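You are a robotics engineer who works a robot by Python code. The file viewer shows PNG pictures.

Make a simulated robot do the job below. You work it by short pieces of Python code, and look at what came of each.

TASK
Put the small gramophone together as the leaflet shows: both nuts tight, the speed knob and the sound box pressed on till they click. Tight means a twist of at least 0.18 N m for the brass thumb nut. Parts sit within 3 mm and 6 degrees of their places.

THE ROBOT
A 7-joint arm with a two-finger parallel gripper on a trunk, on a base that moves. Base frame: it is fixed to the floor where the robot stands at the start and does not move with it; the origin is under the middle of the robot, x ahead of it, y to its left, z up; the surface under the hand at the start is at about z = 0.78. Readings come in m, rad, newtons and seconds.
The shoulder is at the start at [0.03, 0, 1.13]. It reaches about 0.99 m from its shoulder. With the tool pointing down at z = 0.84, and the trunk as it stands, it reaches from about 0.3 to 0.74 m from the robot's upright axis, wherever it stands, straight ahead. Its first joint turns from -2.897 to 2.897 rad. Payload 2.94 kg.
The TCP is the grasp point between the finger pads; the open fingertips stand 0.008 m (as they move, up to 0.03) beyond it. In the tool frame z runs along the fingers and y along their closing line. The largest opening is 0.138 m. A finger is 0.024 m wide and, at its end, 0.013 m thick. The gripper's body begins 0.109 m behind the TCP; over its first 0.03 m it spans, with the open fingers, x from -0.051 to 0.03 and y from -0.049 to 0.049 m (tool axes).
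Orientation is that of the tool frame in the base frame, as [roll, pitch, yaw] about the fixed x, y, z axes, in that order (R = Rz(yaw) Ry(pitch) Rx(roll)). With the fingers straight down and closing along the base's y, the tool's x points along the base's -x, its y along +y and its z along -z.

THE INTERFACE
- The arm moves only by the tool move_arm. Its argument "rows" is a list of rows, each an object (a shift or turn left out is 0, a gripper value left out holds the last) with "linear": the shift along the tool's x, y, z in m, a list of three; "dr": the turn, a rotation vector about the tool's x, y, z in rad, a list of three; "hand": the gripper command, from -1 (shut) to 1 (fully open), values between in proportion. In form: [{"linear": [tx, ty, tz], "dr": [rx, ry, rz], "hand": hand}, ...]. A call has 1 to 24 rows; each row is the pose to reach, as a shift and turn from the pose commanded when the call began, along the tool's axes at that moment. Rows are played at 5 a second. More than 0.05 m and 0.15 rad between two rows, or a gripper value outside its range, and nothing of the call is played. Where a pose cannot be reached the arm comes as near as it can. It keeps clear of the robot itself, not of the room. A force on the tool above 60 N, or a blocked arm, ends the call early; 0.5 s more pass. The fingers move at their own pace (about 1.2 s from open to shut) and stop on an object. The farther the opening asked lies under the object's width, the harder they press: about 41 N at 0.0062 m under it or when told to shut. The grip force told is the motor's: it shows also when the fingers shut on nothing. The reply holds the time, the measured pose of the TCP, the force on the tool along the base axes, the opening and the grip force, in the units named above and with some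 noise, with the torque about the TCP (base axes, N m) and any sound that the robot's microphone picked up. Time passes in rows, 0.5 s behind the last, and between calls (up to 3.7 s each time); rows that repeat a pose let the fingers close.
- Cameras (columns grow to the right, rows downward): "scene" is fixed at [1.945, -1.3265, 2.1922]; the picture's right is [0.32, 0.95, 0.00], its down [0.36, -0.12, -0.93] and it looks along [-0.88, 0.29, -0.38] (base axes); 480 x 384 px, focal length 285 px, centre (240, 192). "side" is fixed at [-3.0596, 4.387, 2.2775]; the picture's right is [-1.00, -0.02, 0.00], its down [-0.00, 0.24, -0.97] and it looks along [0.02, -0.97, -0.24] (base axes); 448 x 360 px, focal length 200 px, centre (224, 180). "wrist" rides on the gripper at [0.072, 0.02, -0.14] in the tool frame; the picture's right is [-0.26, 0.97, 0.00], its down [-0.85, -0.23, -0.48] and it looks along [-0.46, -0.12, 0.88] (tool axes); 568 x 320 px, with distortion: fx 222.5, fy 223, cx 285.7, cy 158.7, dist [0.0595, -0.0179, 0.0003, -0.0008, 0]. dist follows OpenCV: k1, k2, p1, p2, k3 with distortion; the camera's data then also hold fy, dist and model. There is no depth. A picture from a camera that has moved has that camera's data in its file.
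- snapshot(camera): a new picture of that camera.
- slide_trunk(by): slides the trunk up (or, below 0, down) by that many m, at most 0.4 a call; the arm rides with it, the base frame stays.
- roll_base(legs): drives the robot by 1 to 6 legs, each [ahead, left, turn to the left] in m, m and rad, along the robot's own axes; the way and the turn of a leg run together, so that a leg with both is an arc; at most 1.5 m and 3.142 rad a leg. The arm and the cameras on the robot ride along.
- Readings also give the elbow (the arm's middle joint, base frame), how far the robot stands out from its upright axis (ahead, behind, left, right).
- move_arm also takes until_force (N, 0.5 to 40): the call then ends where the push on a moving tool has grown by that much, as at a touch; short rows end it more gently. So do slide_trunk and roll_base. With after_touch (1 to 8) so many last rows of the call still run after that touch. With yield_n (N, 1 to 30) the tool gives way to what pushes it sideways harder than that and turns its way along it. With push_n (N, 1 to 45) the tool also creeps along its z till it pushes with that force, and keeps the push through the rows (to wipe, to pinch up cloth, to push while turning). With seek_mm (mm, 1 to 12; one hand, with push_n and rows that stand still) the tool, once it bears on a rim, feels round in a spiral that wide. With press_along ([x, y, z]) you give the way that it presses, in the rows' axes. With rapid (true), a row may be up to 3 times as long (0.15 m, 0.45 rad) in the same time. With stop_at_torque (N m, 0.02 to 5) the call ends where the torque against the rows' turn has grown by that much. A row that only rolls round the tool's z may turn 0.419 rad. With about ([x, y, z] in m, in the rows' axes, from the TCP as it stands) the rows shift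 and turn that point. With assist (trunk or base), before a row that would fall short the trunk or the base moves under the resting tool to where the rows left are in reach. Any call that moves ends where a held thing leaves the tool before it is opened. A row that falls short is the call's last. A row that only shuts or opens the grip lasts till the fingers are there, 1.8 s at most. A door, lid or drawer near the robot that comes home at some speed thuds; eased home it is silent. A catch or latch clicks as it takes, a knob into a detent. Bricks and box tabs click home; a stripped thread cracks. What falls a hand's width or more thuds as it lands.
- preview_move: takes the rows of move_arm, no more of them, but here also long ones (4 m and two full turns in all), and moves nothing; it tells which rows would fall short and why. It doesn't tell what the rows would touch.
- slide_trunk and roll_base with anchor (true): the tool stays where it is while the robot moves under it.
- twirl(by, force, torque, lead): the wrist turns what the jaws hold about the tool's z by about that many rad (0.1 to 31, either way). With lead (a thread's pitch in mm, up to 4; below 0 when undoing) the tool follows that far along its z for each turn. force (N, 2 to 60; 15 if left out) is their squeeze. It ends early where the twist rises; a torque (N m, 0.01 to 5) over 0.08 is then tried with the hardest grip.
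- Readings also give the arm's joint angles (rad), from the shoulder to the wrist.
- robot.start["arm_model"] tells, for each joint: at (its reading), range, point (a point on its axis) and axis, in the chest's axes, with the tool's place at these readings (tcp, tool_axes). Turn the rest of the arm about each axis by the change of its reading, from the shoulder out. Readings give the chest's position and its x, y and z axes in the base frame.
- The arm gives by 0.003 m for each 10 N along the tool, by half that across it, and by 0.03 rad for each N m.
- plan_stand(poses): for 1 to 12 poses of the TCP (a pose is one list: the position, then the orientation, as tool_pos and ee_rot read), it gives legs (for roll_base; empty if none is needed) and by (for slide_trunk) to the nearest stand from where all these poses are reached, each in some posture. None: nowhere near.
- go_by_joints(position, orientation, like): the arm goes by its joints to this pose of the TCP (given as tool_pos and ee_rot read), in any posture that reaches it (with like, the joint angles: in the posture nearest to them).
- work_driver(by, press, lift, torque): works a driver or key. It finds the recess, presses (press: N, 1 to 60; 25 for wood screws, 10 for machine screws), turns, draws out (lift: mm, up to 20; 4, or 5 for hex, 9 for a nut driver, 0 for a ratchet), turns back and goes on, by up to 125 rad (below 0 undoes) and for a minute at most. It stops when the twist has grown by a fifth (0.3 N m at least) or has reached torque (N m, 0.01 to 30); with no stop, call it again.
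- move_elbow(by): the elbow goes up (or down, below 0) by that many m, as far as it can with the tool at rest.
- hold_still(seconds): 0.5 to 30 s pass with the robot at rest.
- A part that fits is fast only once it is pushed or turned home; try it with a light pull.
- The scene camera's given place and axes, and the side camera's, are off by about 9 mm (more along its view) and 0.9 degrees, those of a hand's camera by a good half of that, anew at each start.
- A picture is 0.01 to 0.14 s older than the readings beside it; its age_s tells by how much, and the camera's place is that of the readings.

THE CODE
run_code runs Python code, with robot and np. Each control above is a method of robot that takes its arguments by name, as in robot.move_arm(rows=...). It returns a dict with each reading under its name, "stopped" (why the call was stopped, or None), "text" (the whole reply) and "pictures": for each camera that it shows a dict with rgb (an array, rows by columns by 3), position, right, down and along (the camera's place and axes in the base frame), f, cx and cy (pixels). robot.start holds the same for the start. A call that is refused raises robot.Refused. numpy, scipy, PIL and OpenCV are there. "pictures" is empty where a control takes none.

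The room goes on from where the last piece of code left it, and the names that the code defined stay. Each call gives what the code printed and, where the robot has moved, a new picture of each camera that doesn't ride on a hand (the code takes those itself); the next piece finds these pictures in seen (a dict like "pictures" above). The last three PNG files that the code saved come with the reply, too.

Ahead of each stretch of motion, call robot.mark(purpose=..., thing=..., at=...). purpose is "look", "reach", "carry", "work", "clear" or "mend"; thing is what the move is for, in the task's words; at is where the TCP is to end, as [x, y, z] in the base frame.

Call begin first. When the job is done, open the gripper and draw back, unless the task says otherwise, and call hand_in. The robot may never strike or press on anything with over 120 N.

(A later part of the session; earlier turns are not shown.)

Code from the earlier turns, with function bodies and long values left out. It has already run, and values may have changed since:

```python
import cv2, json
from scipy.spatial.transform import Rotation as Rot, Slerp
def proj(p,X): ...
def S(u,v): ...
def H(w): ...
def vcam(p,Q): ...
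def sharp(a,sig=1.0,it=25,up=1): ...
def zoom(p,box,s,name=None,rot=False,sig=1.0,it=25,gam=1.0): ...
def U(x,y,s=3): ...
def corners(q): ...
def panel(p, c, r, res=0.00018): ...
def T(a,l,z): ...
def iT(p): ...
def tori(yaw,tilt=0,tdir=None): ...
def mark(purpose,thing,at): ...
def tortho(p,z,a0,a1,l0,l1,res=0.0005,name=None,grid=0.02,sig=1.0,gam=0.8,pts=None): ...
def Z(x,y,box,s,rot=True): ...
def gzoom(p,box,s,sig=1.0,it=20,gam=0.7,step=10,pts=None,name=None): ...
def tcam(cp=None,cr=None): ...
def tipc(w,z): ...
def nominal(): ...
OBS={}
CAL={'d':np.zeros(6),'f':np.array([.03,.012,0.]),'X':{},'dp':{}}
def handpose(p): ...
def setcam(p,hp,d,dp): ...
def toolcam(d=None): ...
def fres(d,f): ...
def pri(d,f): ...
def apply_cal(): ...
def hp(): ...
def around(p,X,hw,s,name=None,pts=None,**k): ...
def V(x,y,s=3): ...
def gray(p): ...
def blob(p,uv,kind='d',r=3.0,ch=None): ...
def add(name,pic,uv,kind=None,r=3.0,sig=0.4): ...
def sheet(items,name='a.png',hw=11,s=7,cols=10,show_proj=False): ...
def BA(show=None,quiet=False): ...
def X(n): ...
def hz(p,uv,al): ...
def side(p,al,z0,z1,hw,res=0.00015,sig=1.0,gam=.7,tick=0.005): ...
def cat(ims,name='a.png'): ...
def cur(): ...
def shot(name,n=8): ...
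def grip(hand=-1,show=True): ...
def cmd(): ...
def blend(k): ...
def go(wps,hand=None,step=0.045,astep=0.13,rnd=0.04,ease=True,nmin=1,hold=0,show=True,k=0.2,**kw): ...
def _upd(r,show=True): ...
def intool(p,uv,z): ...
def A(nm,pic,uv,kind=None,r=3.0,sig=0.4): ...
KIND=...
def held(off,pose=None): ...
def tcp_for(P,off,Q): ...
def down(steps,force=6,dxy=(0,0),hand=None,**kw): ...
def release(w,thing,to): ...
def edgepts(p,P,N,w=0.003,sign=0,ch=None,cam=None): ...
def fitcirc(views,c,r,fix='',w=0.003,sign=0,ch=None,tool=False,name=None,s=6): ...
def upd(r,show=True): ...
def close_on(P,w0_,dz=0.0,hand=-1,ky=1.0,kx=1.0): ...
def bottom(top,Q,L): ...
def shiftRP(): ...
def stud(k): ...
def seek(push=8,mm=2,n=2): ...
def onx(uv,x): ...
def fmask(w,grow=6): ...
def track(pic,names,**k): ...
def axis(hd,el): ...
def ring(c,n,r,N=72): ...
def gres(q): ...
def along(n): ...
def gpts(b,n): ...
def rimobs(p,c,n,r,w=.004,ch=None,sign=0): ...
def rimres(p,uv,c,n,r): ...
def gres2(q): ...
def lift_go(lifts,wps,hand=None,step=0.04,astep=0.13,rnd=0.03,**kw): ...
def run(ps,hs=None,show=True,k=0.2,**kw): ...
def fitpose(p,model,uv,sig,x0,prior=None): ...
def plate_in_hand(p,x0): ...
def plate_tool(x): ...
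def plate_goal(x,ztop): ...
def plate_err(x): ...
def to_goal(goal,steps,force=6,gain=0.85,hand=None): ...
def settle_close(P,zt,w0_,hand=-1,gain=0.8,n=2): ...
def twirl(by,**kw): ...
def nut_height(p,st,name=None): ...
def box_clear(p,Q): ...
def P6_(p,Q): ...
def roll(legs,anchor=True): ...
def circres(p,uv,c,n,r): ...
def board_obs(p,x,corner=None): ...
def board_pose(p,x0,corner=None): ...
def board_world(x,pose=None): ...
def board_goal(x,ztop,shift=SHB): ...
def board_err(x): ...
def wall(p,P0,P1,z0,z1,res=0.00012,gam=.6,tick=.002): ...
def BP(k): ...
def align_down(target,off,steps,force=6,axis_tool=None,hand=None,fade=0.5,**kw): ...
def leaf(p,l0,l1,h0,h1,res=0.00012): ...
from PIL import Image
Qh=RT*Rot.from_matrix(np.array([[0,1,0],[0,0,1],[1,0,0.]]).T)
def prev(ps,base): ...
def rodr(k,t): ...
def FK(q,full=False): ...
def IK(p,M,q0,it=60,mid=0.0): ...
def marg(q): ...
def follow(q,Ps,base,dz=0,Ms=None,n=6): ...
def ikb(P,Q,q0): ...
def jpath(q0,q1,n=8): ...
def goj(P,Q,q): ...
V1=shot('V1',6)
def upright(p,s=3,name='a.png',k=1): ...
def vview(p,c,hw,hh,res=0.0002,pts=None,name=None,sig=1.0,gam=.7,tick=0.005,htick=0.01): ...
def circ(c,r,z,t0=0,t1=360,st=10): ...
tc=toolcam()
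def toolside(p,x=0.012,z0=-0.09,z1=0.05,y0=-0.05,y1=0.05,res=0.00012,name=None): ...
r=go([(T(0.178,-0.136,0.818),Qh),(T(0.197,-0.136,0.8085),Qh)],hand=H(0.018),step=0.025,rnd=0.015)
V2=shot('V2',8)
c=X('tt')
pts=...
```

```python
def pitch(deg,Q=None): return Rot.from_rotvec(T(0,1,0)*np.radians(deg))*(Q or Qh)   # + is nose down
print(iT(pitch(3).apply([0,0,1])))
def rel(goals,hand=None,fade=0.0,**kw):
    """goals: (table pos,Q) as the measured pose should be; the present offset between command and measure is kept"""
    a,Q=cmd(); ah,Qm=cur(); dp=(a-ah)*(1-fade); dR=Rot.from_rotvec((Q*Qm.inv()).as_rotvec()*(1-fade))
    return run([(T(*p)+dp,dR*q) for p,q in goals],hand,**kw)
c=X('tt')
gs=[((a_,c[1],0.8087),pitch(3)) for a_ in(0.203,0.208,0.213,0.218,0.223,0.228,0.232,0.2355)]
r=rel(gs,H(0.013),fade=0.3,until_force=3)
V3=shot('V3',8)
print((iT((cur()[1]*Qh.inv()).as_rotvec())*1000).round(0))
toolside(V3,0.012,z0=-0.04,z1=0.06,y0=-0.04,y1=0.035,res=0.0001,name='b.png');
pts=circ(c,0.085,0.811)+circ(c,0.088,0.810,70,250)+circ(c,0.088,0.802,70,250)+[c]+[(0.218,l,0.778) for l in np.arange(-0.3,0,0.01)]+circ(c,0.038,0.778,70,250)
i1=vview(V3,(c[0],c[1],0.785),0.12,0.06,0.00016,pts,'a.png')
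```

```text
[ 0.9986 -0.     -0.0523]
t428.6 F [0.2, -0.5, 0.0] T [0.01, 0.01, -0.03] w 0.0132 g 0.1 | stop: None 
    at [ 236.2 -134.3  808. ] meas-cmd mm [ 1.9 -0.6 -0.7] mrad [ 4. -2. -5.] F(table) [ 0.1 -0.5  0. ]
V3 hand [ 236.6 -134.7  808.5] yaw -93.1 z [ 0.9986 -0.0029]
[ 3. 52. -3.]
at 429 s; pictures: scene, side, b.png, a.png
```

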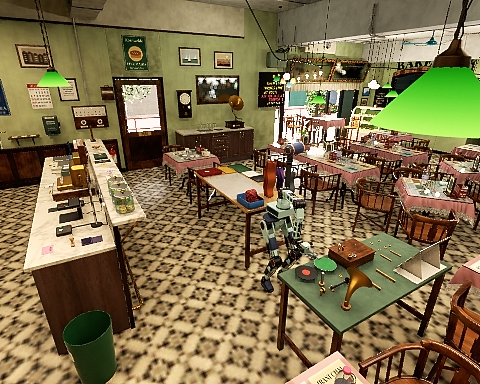

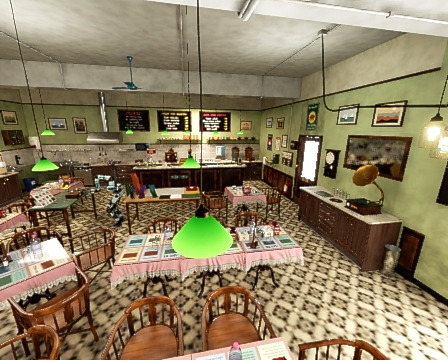

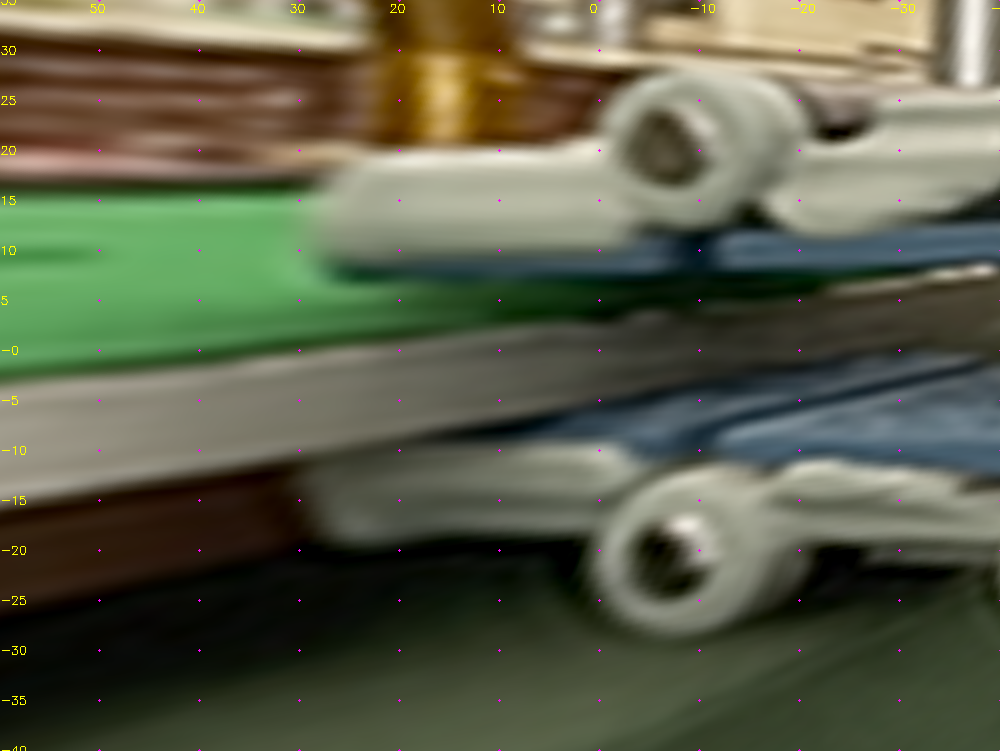

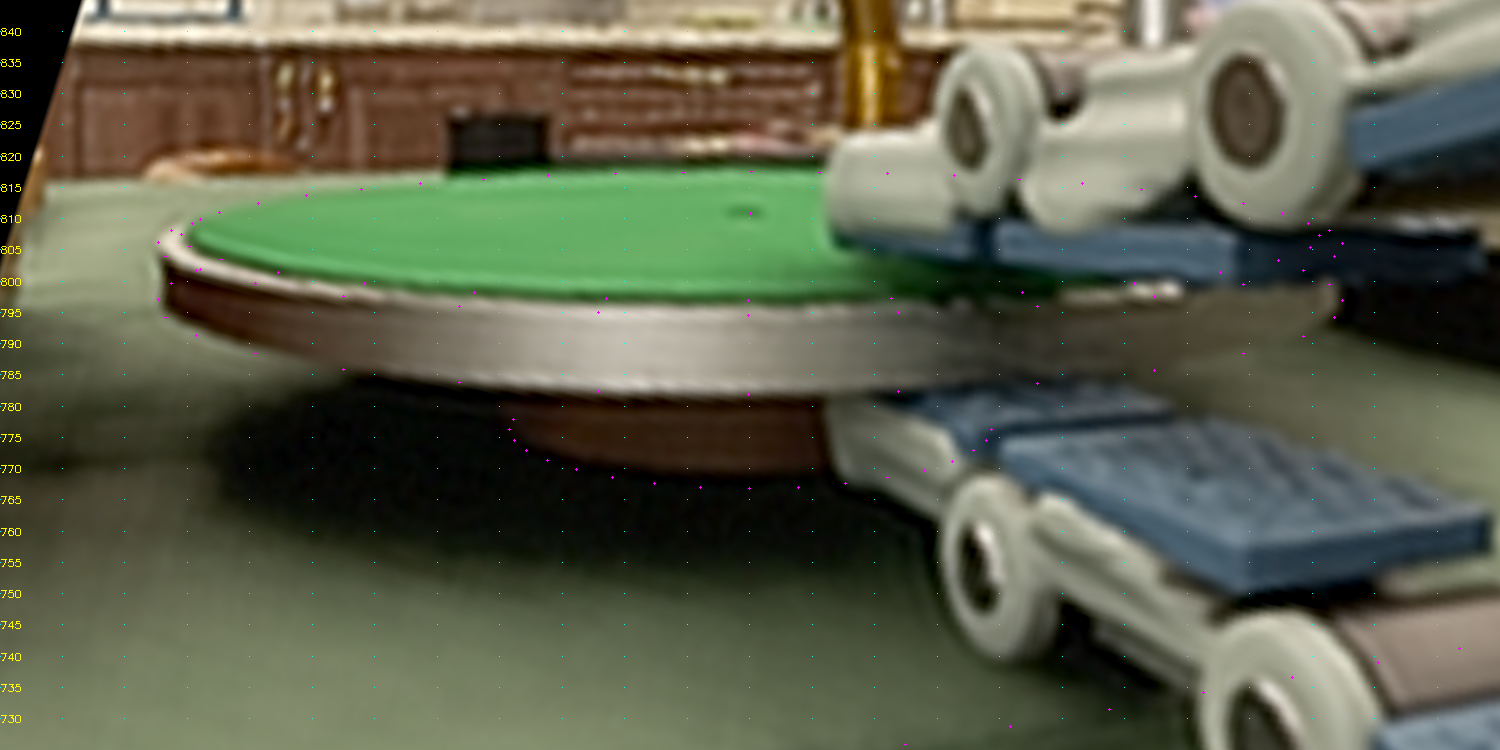

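```python
print(add('tt','V3',proj(V3,CAL['X']['tt'])+[0.3,-0.6],'d',2.0), proj(V3,CAL['X']['tt']))
h=hp()
gs=[((h[0],h[1],0.8078),pitch(1.5)),((h[0],h[1],0.8067),Qh),((h[0],h[1],0.8067),Qh),((h[0],h[1],0.8067),Qh)]
r=rel(gs,[H(0.013),H(0.006),-1,-1])
V4=shot('V4',8)
print((iT((cur()[1]*Qh.inv()).as_rotvec())*1000).round(0))
toolside(V4,0.012,z0=-0.04,z1=0.06,y0=-0.04,y1=0.035,res=0.0001,name='b.png');
i1=vview(V4,(c[0],c[1],0.785),0.12,0.06,0.00016,pts,'a.png')
```

```text
[294.8844 121.0752] [294.7943 121.7352]
t429.9 F [0.3, -0.1, 0.4] T [0.01, 0.0, 0.02] w 0.009 g 40.6 | stop: None 
    at [ 235.5 -135.1  806.8] meas-cmd mm [ 0.9 -1.3  0. ] mrad [-1. -4. -1.] F(table) [-0.1 -0.4 -0.2]
V4 hand [ 235.7 -135.2  807.5] yaw 52.9 z [1.     0.0026]
[-2. -2.  3.]
at 430 s; pictures: scene, side, b.png, a.png
```

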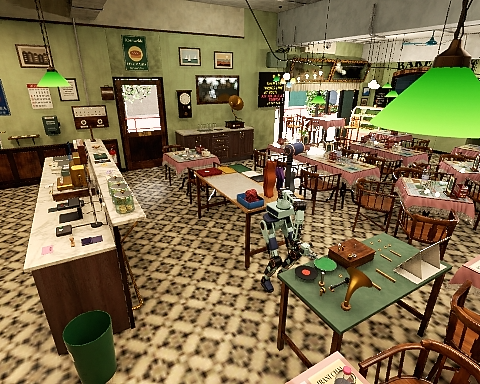

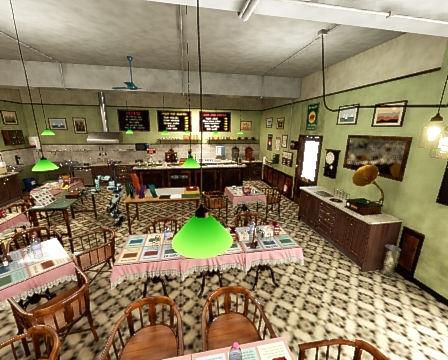

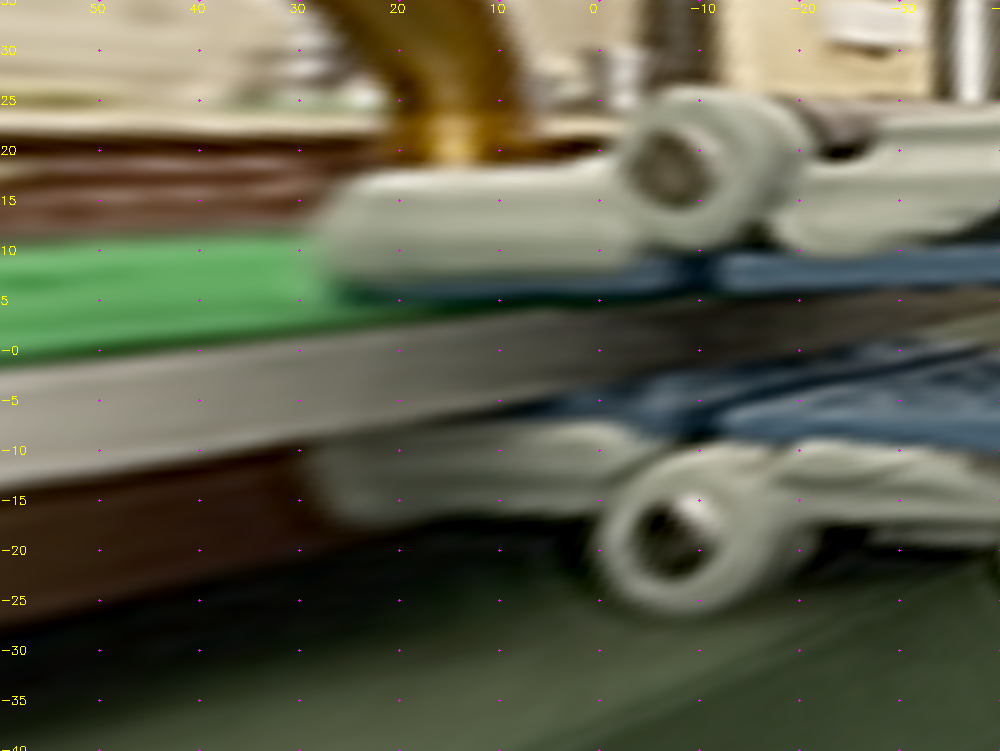

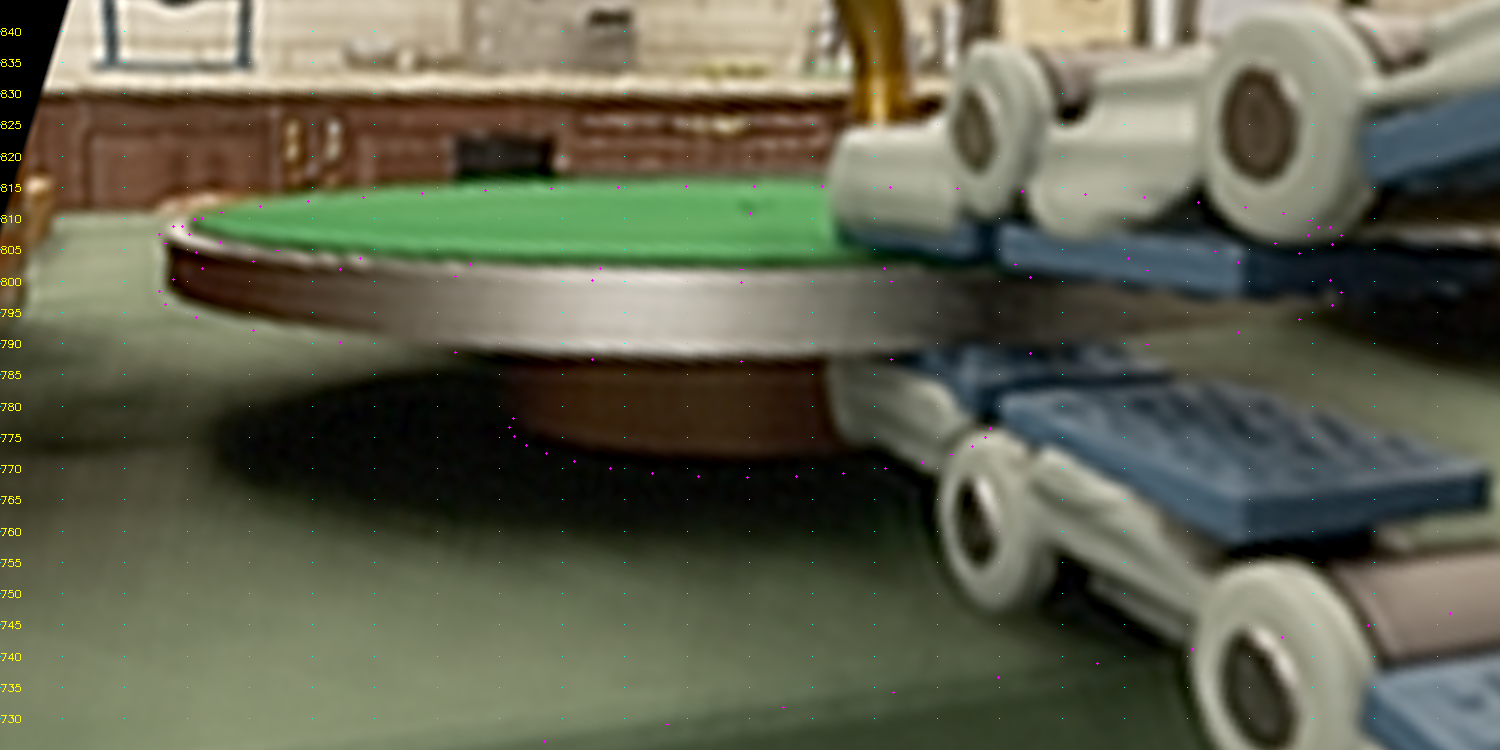

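```python
print(add('tt','V4',proj(V4,CAL['X']['tt'])+[0.8,-0.6],'d',1.6), proj(V4,CAL['X']['tt']))
BA(show=['tt'])
h,Qm=handpose(V4); print(CAL['dp']['V4']*1000, CAL['dp']['V3']*1000)
a,Qm=cur(); offT=Qm.inv().apply(CAL['X']['tt']-a); print('hole (top) in tool',(offT*1000).round(1),(hp()*1000).round(1))
mark('carry','turntable',T(0.256,0.174,0.90))
a,Q=cmd()
r=run([(a+[0,0,z/1000],Q) for z in np.cumsum([2,4,6,8,12,16,16,8])],until_force=None) if False else run([(a+[0,0,z/1000],Q) for z in np.cumsum([2,4,6,8,12,16,16,8])])
V5=shot('V5',8)
print((iT((cur()[1]*Qh.inv()).as_rotvec())*1000).round(0))
c=held(offT); print(c)
pts=circ(c,0.085,c[2])+circ(c,0.088,c[2]-.001,70,250)+circ(c,0.088,c[2]-.009,70,250)+[c]
i1=vview(V5,(c[0],c[1],0.83),0.12,0.07,0.00016,pts,'a.png')
```

```text
[291.9399 121.8102] [291.1447 122.377 ]
cal [  6.45   1.66   7.12   7.36 -12.13   4.3   28.32  11.81   0.85] sd [0.2 0.2 0.3 0.6 0.7 0.6 0.7 0.2 0.2] rms 0.41
tt        [ 328.  -135.6  811.2] sd [0.3 0.3 0.4] C1:0.3 w0:0.2 D3:0.1 E3:0.1 H3:0.1 K1:0.1 K2:0.1 M3:0.1 N4:0.1 R3:0.3 R4:0.2 S3:0.1 U1:0.1 U4:0.6 V1:0.2 V3:0.1 V4:0.2
[-0.043  -0.0887 -0.4637 -0.0418  0.2183 -0.0379] [-0.0386 -0.2911  0.034   0.0072 -0.0165 -0.133 ]
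hole (top) in tool [-0.6  4.  92.3] [ 235.7 -135.2  807. ]
t431.9 F [0.9, 0.2, -4.0] T [-0.04, 0.29, -0.01] w 0.009 g 40.7 | stop: None 
    at [ 234.5 -133.6  879.4] meas-cmd mm [-0.3  0.4  0.6] mrad [ 0. -1. -2.] F(table) [ 0.9  0.  -4. ]
V5 hand [ 234.2 -134.5  879. ] yaw -33.5 z [1.    0.002]
[-2.  1.  2.]
[ 0.3265 -0.1349  0.8829]
at 432 s; pictures: scene, side, a.png
```

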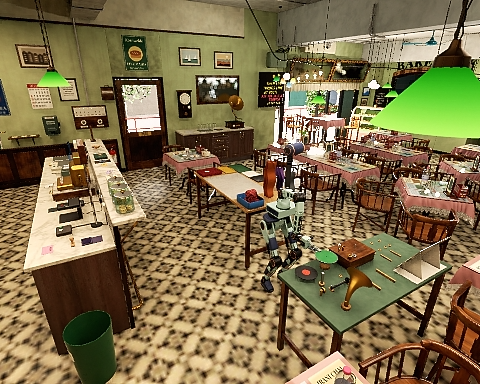

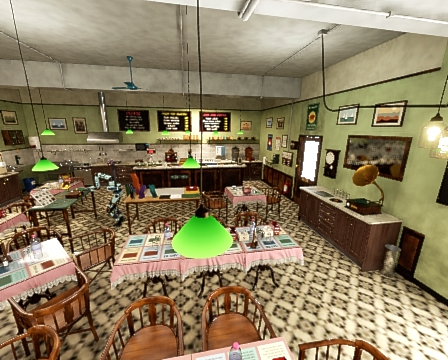

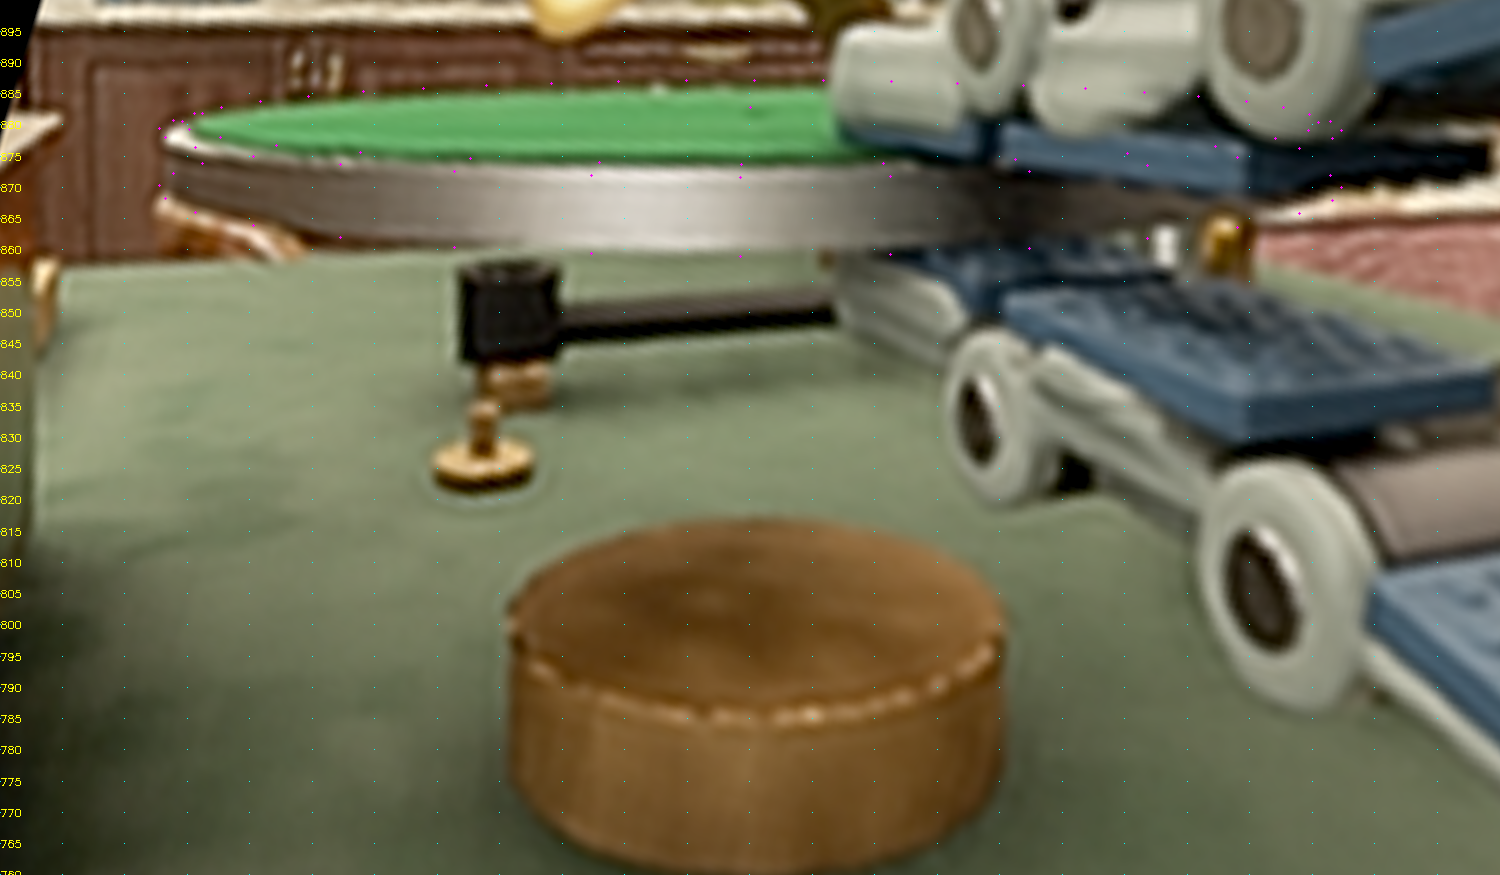

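```python
OBS['tt0']=OBS.pop('tt'); CAL['X']['tt0']=CAL['X'].pop('tt'); KIND.pop('tt',None)
offT=np.array([-0.0006,-0.0057,0.0923]); Qt=pitch(-0.6)
S=X('stip'); Pg=T(*S)+[0,0,0.0035]-Qt.apply(offT); print(iT(Pg))
g=iT(Pg)
r=go([(T(0.238,-0.125,0.955),Qt),(T(g[0],g[1]-0.01,0.955),Qt),(T(g[0],g[1],0.93),Qt),(Pg,Qt)],step=0.035,rnd=0.035)
print(r['joint angles'])
V6=shot('V6',8)
print((iT((cur()[1]*Qt.inv()).as_rotvec())*1000).round(0)); c=held(offT); print((c*1000).round(1),(S*1000).round(1))
pts=circ(c,0.085,c[2]+.009)+circ(c,0.087,c[2],70,250)+[c+[0,0,.009]]+[(S[0],S[1],z) for z in np.arange(0.873,0.906,0.004)]
i1=vview(V6,(S[0],S[1],0.89),0.12,0.05,0.00016,pts,'a.png')
upright(V6,2,'b.png')
```

```text
[0.2558 0.1745 0.9142]
t435.0 F [0.6, -0.1, -3.0] T [-0.07, 0.33, -0.03] w 0.009 g 40.3 | stop: None 
    at [254.1 174.  912.5] meas-cmd mm [-1.7 -0.5 -1.7] mrad [-2. -1.  6.] F(table) [ 0.6 -0.2 -3. ]
[-0.15, 1.161, 0.279, 1.873, 0.271, -1.534, 1.292]
V6 hand [254.8 173.2 912.6] yaw 86.4 z [0.9999 0.0058]
[-1. -1.  6.]
[347.1 173.1 908. ] [348.2 173.9 906. ]
at 435 s; pictures: scene, side, a.png, b.png
```

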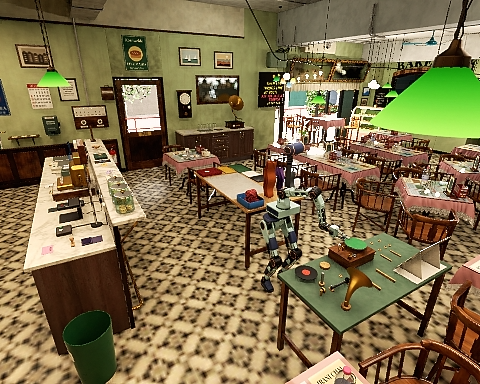

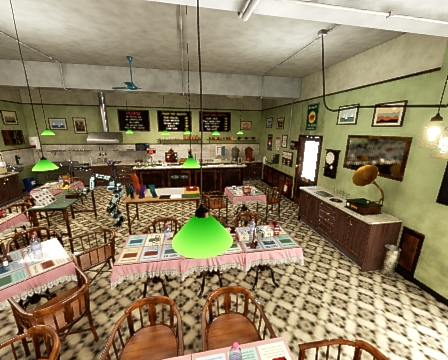

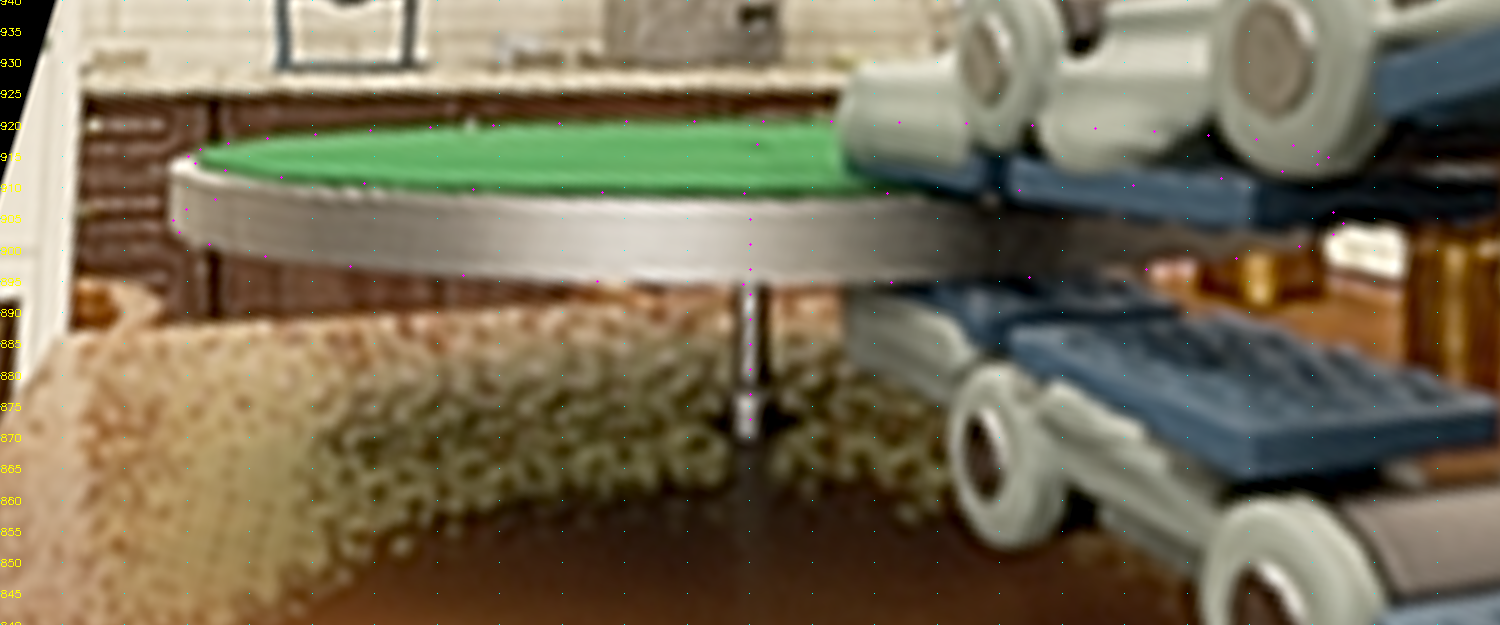

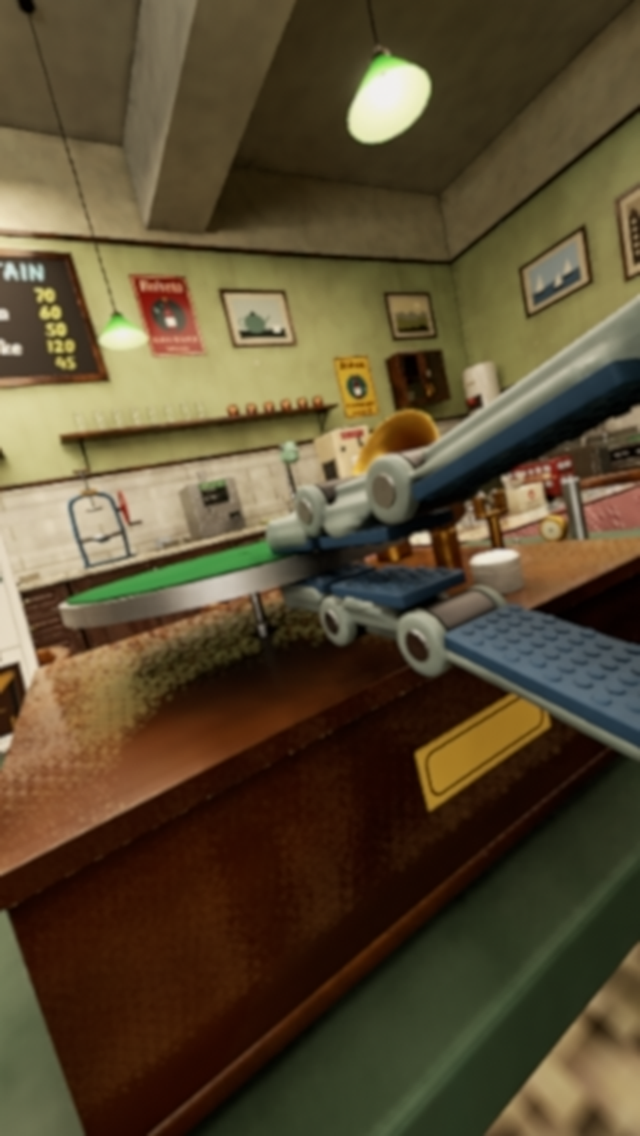

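```python
h=hp(); e=S-c; 
gs=[((h[0]+e[0],h[1]+e[1],h[2]-z/1000),Rot.from_rotvec([0,0,0.006])*Qt) for z in np.cumsum([0.3,0.7,1,1,1.5,1.5,2,2,2])]
r=rel(gs,None,fade=0.3,until_force=2.5)
print((held(offT)*1000).round(1))
V7=shot('V7',6); c=held(offT); print((c*1000).round(1))
pts=circ(c,0.085,c[2]+.009)+circ(c,0.087,c[2],70,250)+[c+[0,0,.009]]+[(S[0],S[1],z) for z in np.arange(0.873,0.906,0.004)]
i1=vview(V7,(S[0],S[1],0.89),0.12,0.05,0.00016,pts,'a.png')
```

```text
t437.7 F [-0.1, -0.1, -3.0] T [-0.08, 0.31, -0.03] w 0.009 g 40.6 | stop: None 
    at [257.6 173.9 900.2] meas-cmd mm [ 1.4 -0.9 -1.3] mrad [-2. -2.  4.] F(table) [-0.1 -0.1 -3. ]
[350.  173.9 895.6]
V7 hand [257.4 173.3 901.9] yaw 83.8 z [0.9999 0.0055]
[349.7 173.2 897.3]
at 438 s; pictures: scene, side, a.png
```

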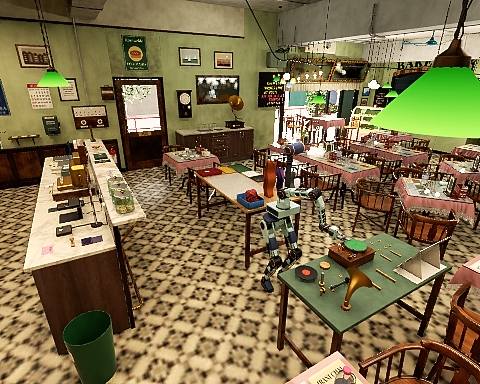

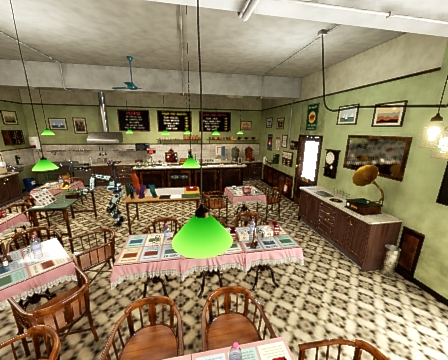

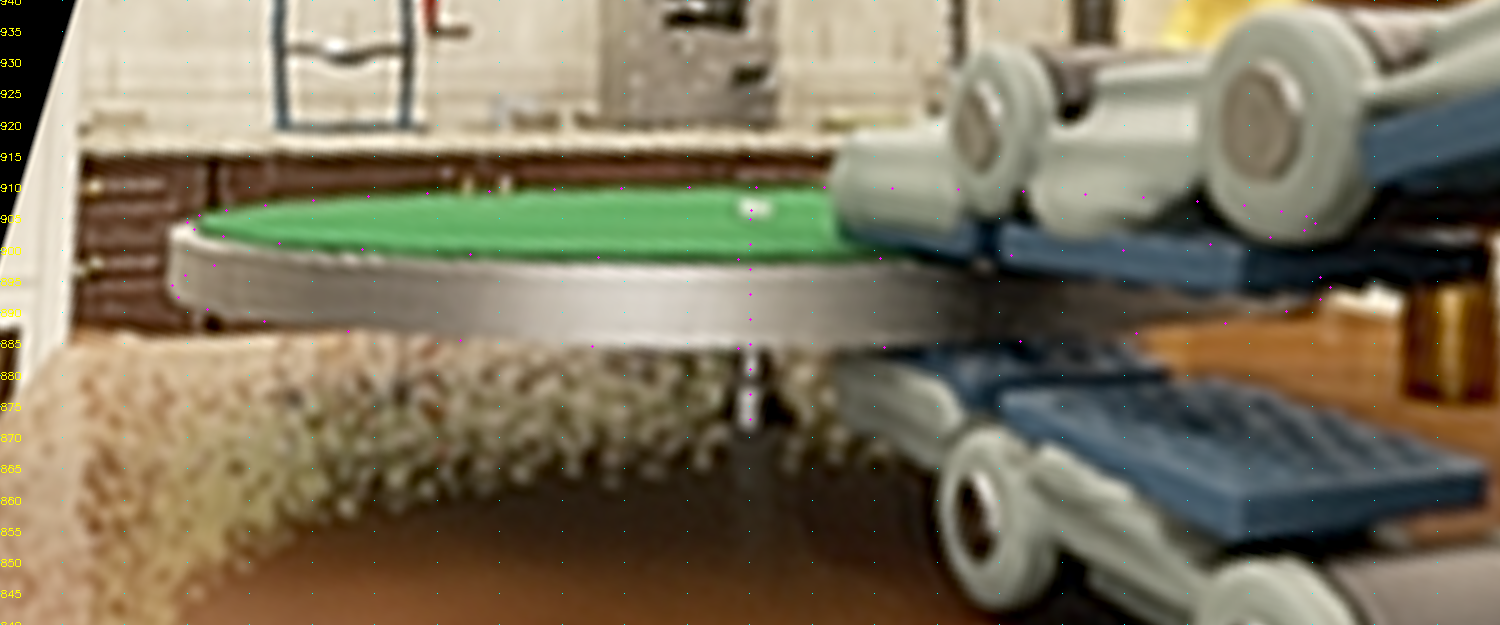

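```python
mark('clear','turntable',T(0.20,0.174,0.905))
h=hp(); print((h*1000).round(1))
def tipgoal(a_,z_,th,w,l_):
    Q=Rot.from_rotvec([0,0,0.005])*pitch(th); return (iT(T(a_,l_,z_)-Q.apply([0,-w/2-0.0003,0.028])),Q)
seq=[(0.2853,0.8965,0,0.0135),(0.2853,0.8965,0,0.0135),(0.284,0.8945,4,0.017),(0.281,0.8917,8,0.0205),(0.277,0.8888,12,0.024),(0.272,0.888,13,0.024),(0.267,0.8875,13,0.024),(0.263,0.8875,13,0.024),(0.259,0.8875,13,0.024),(0.255,0.8875,13,0.024),(0.245,0.888,13,0.024),(0.228,0.89,12,0.024)]
gs=[tipgoal(*s,h[1]) for s in seq]
for g_ in gs[:6]: print((g_[0]*1000).round(1))
r=rel(gs,[H(s[3]) for s in seq],fade=0.3,until_force=8)
V8=shot('V8',6)
c=np.r_[S[:2],0.876]
pts=circ(c,0.085,c[2]+.009)+circ(c,0.087,c[2],70,250)+circ(c,0.087,c[2]+.008,70,250)+[c+[0,0,.009],S]
i1=vview(V8,(S[0],S[1],0.88),0.12,0.05,0.00016,pts,'a.png')
```

```text
[257.4 173.3 901.9]
[257.3 173.2 903.6]
[257.3 173.2 903.6]
[256.7 173.2 905.2]
[254.7 173.2 906. ]
[252.2 173.2 906.7]
[247.5 173.2 906.3]
t441.9 F [-0.7, 0.7, 0.2] T [-0.02, -0.01, 0.0] w 0.024 g 0.1 | stop: None 
    at [204.3 173.7 906.8] meas-cmd mm [ 1.7 -0.5 -0.6] mrad [-1. -1.  1.] F(table) [-0.5  0.8  0.2]
V8 hand [203.9 173.7 907.4] yaw -89.8 z [0.9785 0.0036]
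at 442 s; pictures: scene, side, a.png
```

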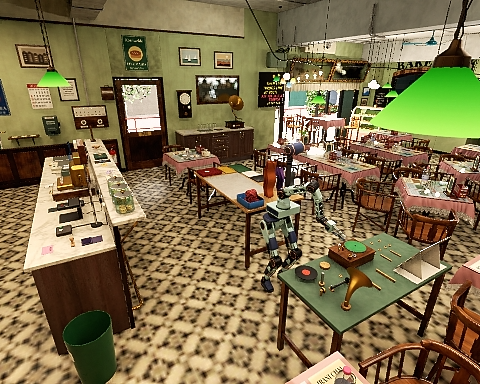

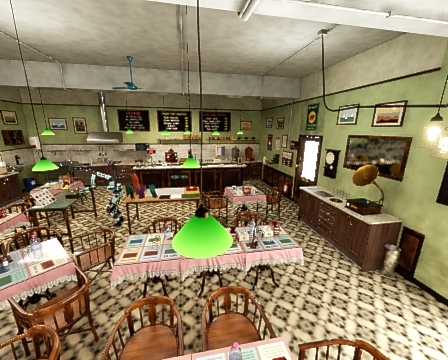

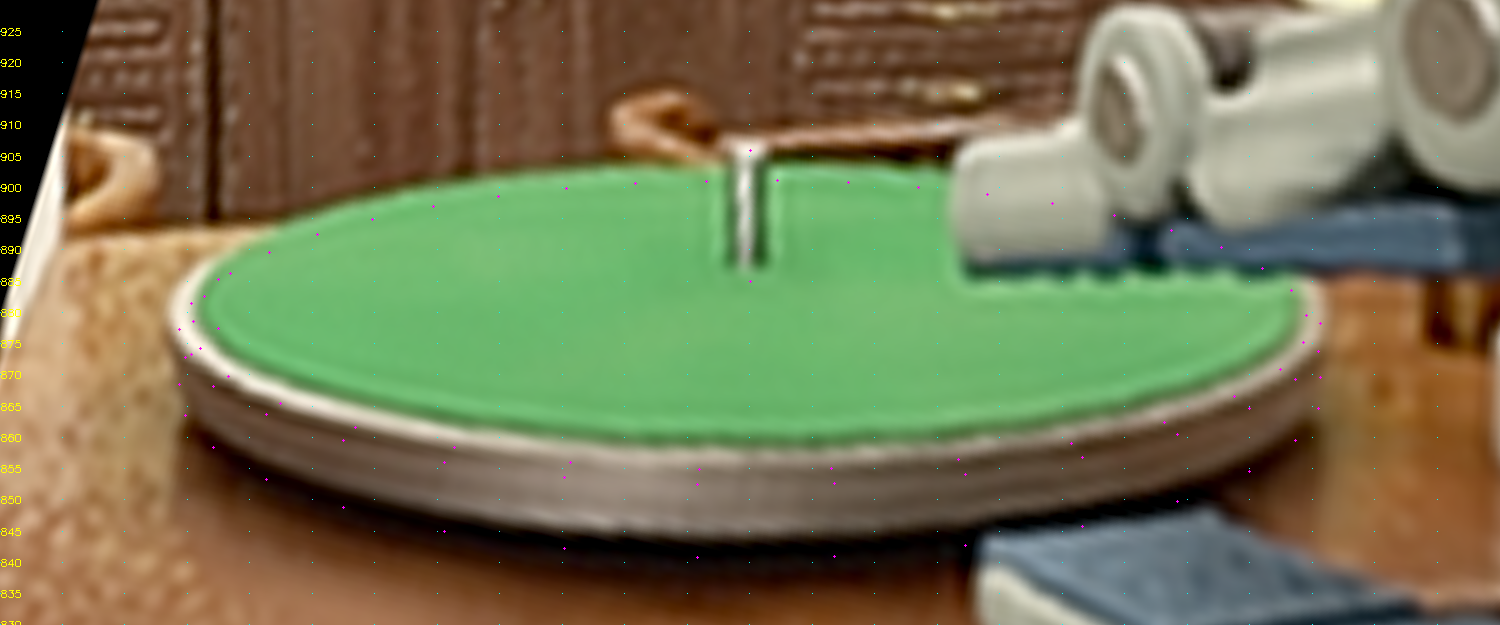

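```python
c=X('rec'); mark('reach','record',T(0.230,c[1],0.8035))
w0_=0.024
r=go([(T(0.182,0.12,0.90),pitch(9)),(T(0.18,-0.27,0.825),pitch(3)),(T(0.187,c[1],0.809),pitch(3)),(T(0.20,c[1],0.807),pitch(3))],hand=lambda t:H(0.024-0.015*min(1,t*1.5)),step=0.042,rnd=0.03)
print(r['joint angles'])
W1=shot('W1',8)
pts=circ(c,0.085,0.8048)+circ(c,0.085,0.802,70,250)+[c]+[(0.218,l,0.778) for l in np.arange(-0.5,-0.2,0.01)]+circ(c,0.039,0.778,70,250)
i1=vview(W1,(c[0],c[1],0.79),0.12,0.05,0.00016,pts,'a.png')
```

```text
t445.2 F [0.6, -1.4, -0.7] T [-0.01, -0.03, -0.02] w 0.0084 g 0.0 | stop: None 
    at [ 199.3 -336.6  809.1] meas-cmd mm [-0.7 -1.   2.1] mrad [-2.  2. -3.] F(table) [ 0.3 -1.5 -0.7]
[0.567, 1.424, -0.311, 1.531, -0.576, -1.524, 1.93]
W1 hand [ 199.7 -337.6  809.6] yaw -87.8 z [ 0.9986 -0.0027]
at 445 s; pictures: scene, side, a.png
```

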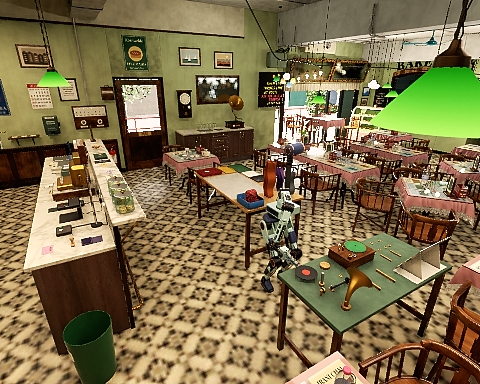

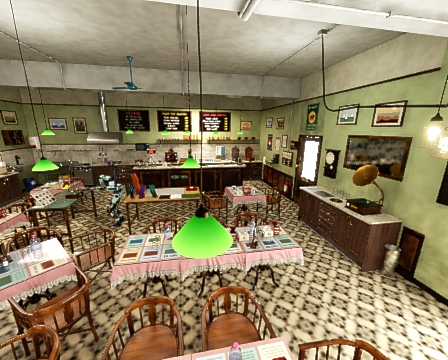

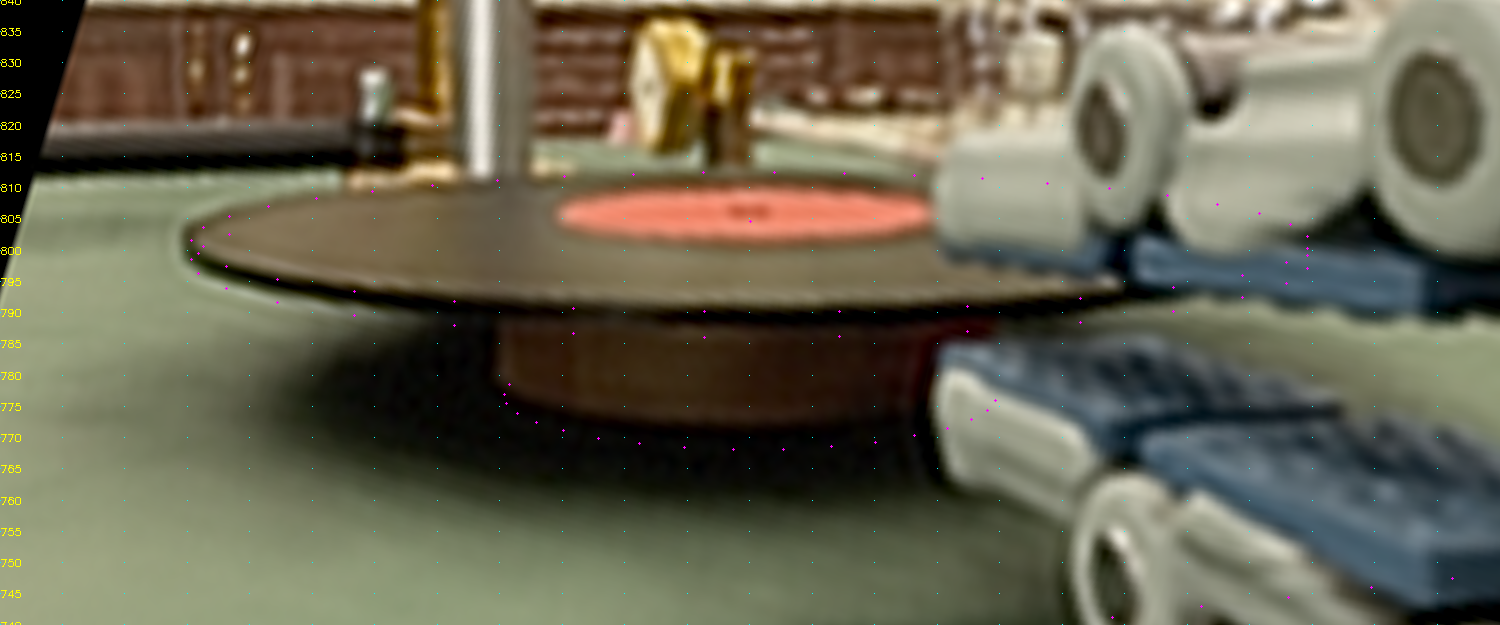

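```python
print(add('rec','W1',proj(W1,CAL['X']['rec'])+[1.0,-0.4],'d',1.8), proj(W1,CAL['X']['rec']))
h=hp(); print(h)
gs=[((a_,c[1],0.8072),pitch(3)) for a_ in(0.202,0.206,0.211,0.216,0.221,0.226,0.2295)]
r=rel(gs,None,fade=0.3,until_force=2.5)
W2=shot('W2',8)
print((iT((cur()[1]*Qh.inv()).as_rotvec())*1000).round(0))
toolside(W2,0.012,z0=-0.04,z1=0.06,y0=-0.04,y1=0.035,res=0.0001,name='b.png');
i1=vview(W2,(c[0],c[1],0.79),0.12,0.05,0.00016,pts,'a.png')
```

```text
[289.9608 108.9004] [288.843 109.649]
[ 0.1997 -0.3376  0.8096]
t446.9 F [0.1, 0.3, -0.2] T [-0.03, -0.01, -0.02] w 0.0084 g 0.0 | stop: None 
    at [ 228.9 -334.5  806.6] meas-cmd mm [-0.7 -0.2  1. ] mrad [-3.  2. -4.] F(table) [ 0.2  0.3 -0.2]
W2 hand [ 229.  -334.9  806.7] yaw -87.8 z [ 0.9985 -0.0022]
[-2. 54. -2.]
at 447 s; pictures: scene, side, b.png, a.png
```

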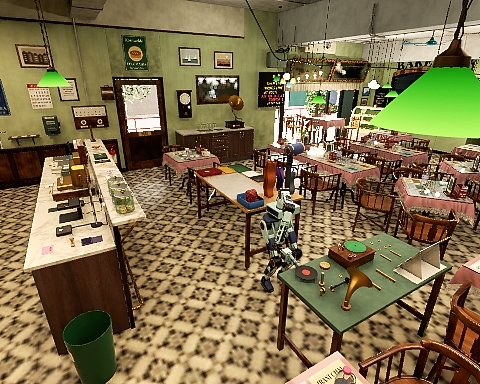

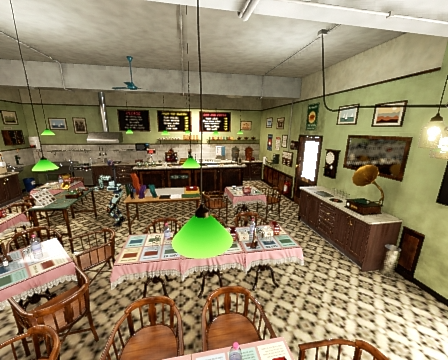

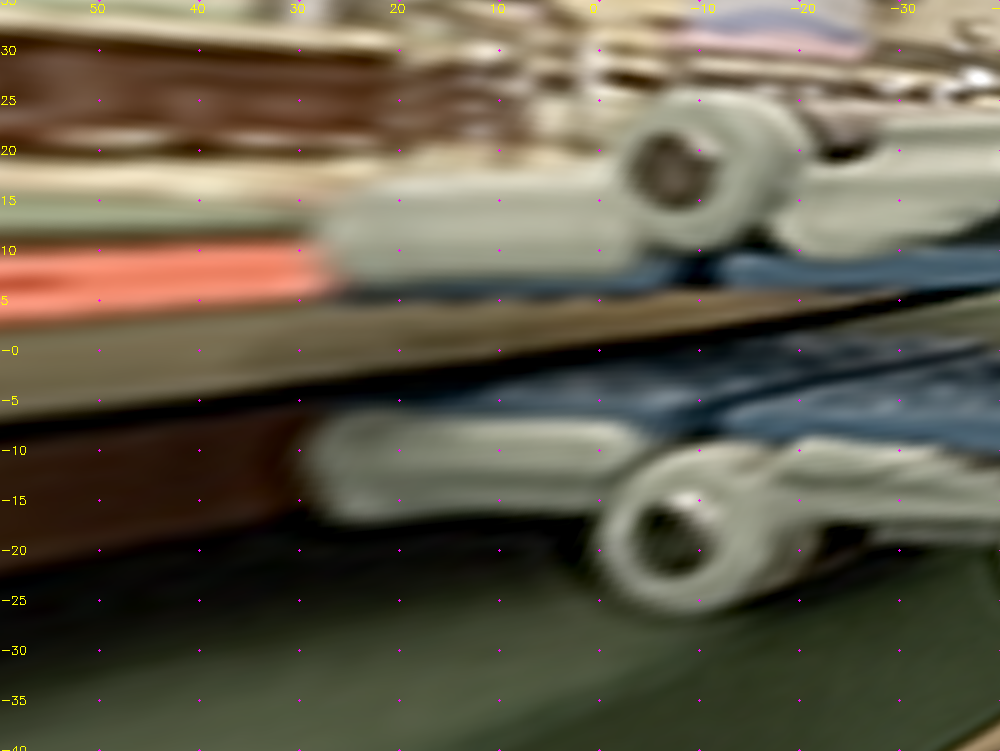

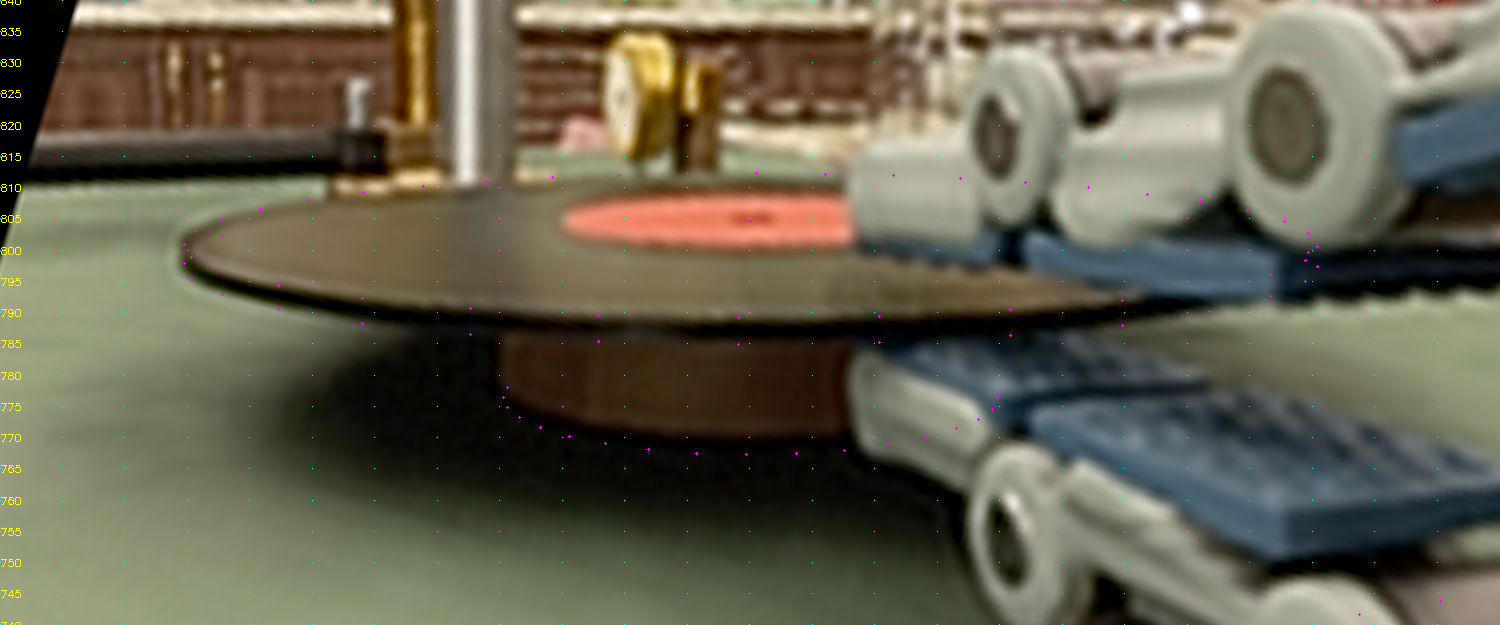

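```python
print(add('rec','W2',proj(W2,CAL['X']['rec'])+[0.4,0.6],'d',1.8), proj(W2,CAL['X']['rec']))
h=hp()
gs=[((h[0],h[1],0.8058),pitch(1.5)),((h[0],h[1],0.8038),Qh),((h[0],h[1],0.8036),Qh),((h[0],h[1],0.8036),Qh)]
r=rel(gs,[H(0.0084),-1,-1,-1])
W3=shot('W3',8)
print((iT((cur()[1]*Qh.inv()).as_rotvec())*1000).round(0))
print(add('rec','W3',proj(W3,CAL['X']['rec'])+[0.4,0.6],'d',1.8), proj(W3,CAL['X']['rec']))
i1=vview(W3,(c[0],c[1],0.79),0.12,0.05,0.00016,pts,'a.png')
```

```text
[291.6565 120.658 ] [291.0872 119.8129]
t447.9 F [-0.2, 0.7, 1.7] T [0.01, -0.06, 0.02] w 0.0027 g 37.8 | stop: None 
    at [ 230.1 -334.7  802.5] meas-cmd mm [ 0.6 -0.4 -0.3] mrad [ 0. -1. -0.] F(table) [-0.1  0.7  1.7]
W3 hand [ 229.8 -335.6  804.1] yaw 112.0 z [1.     0.0016]
[ 2. -4.  2.]
[285.787  122.4579] [288.126  120.5642]
at 448 s; pictures: scene, side, a.png
```

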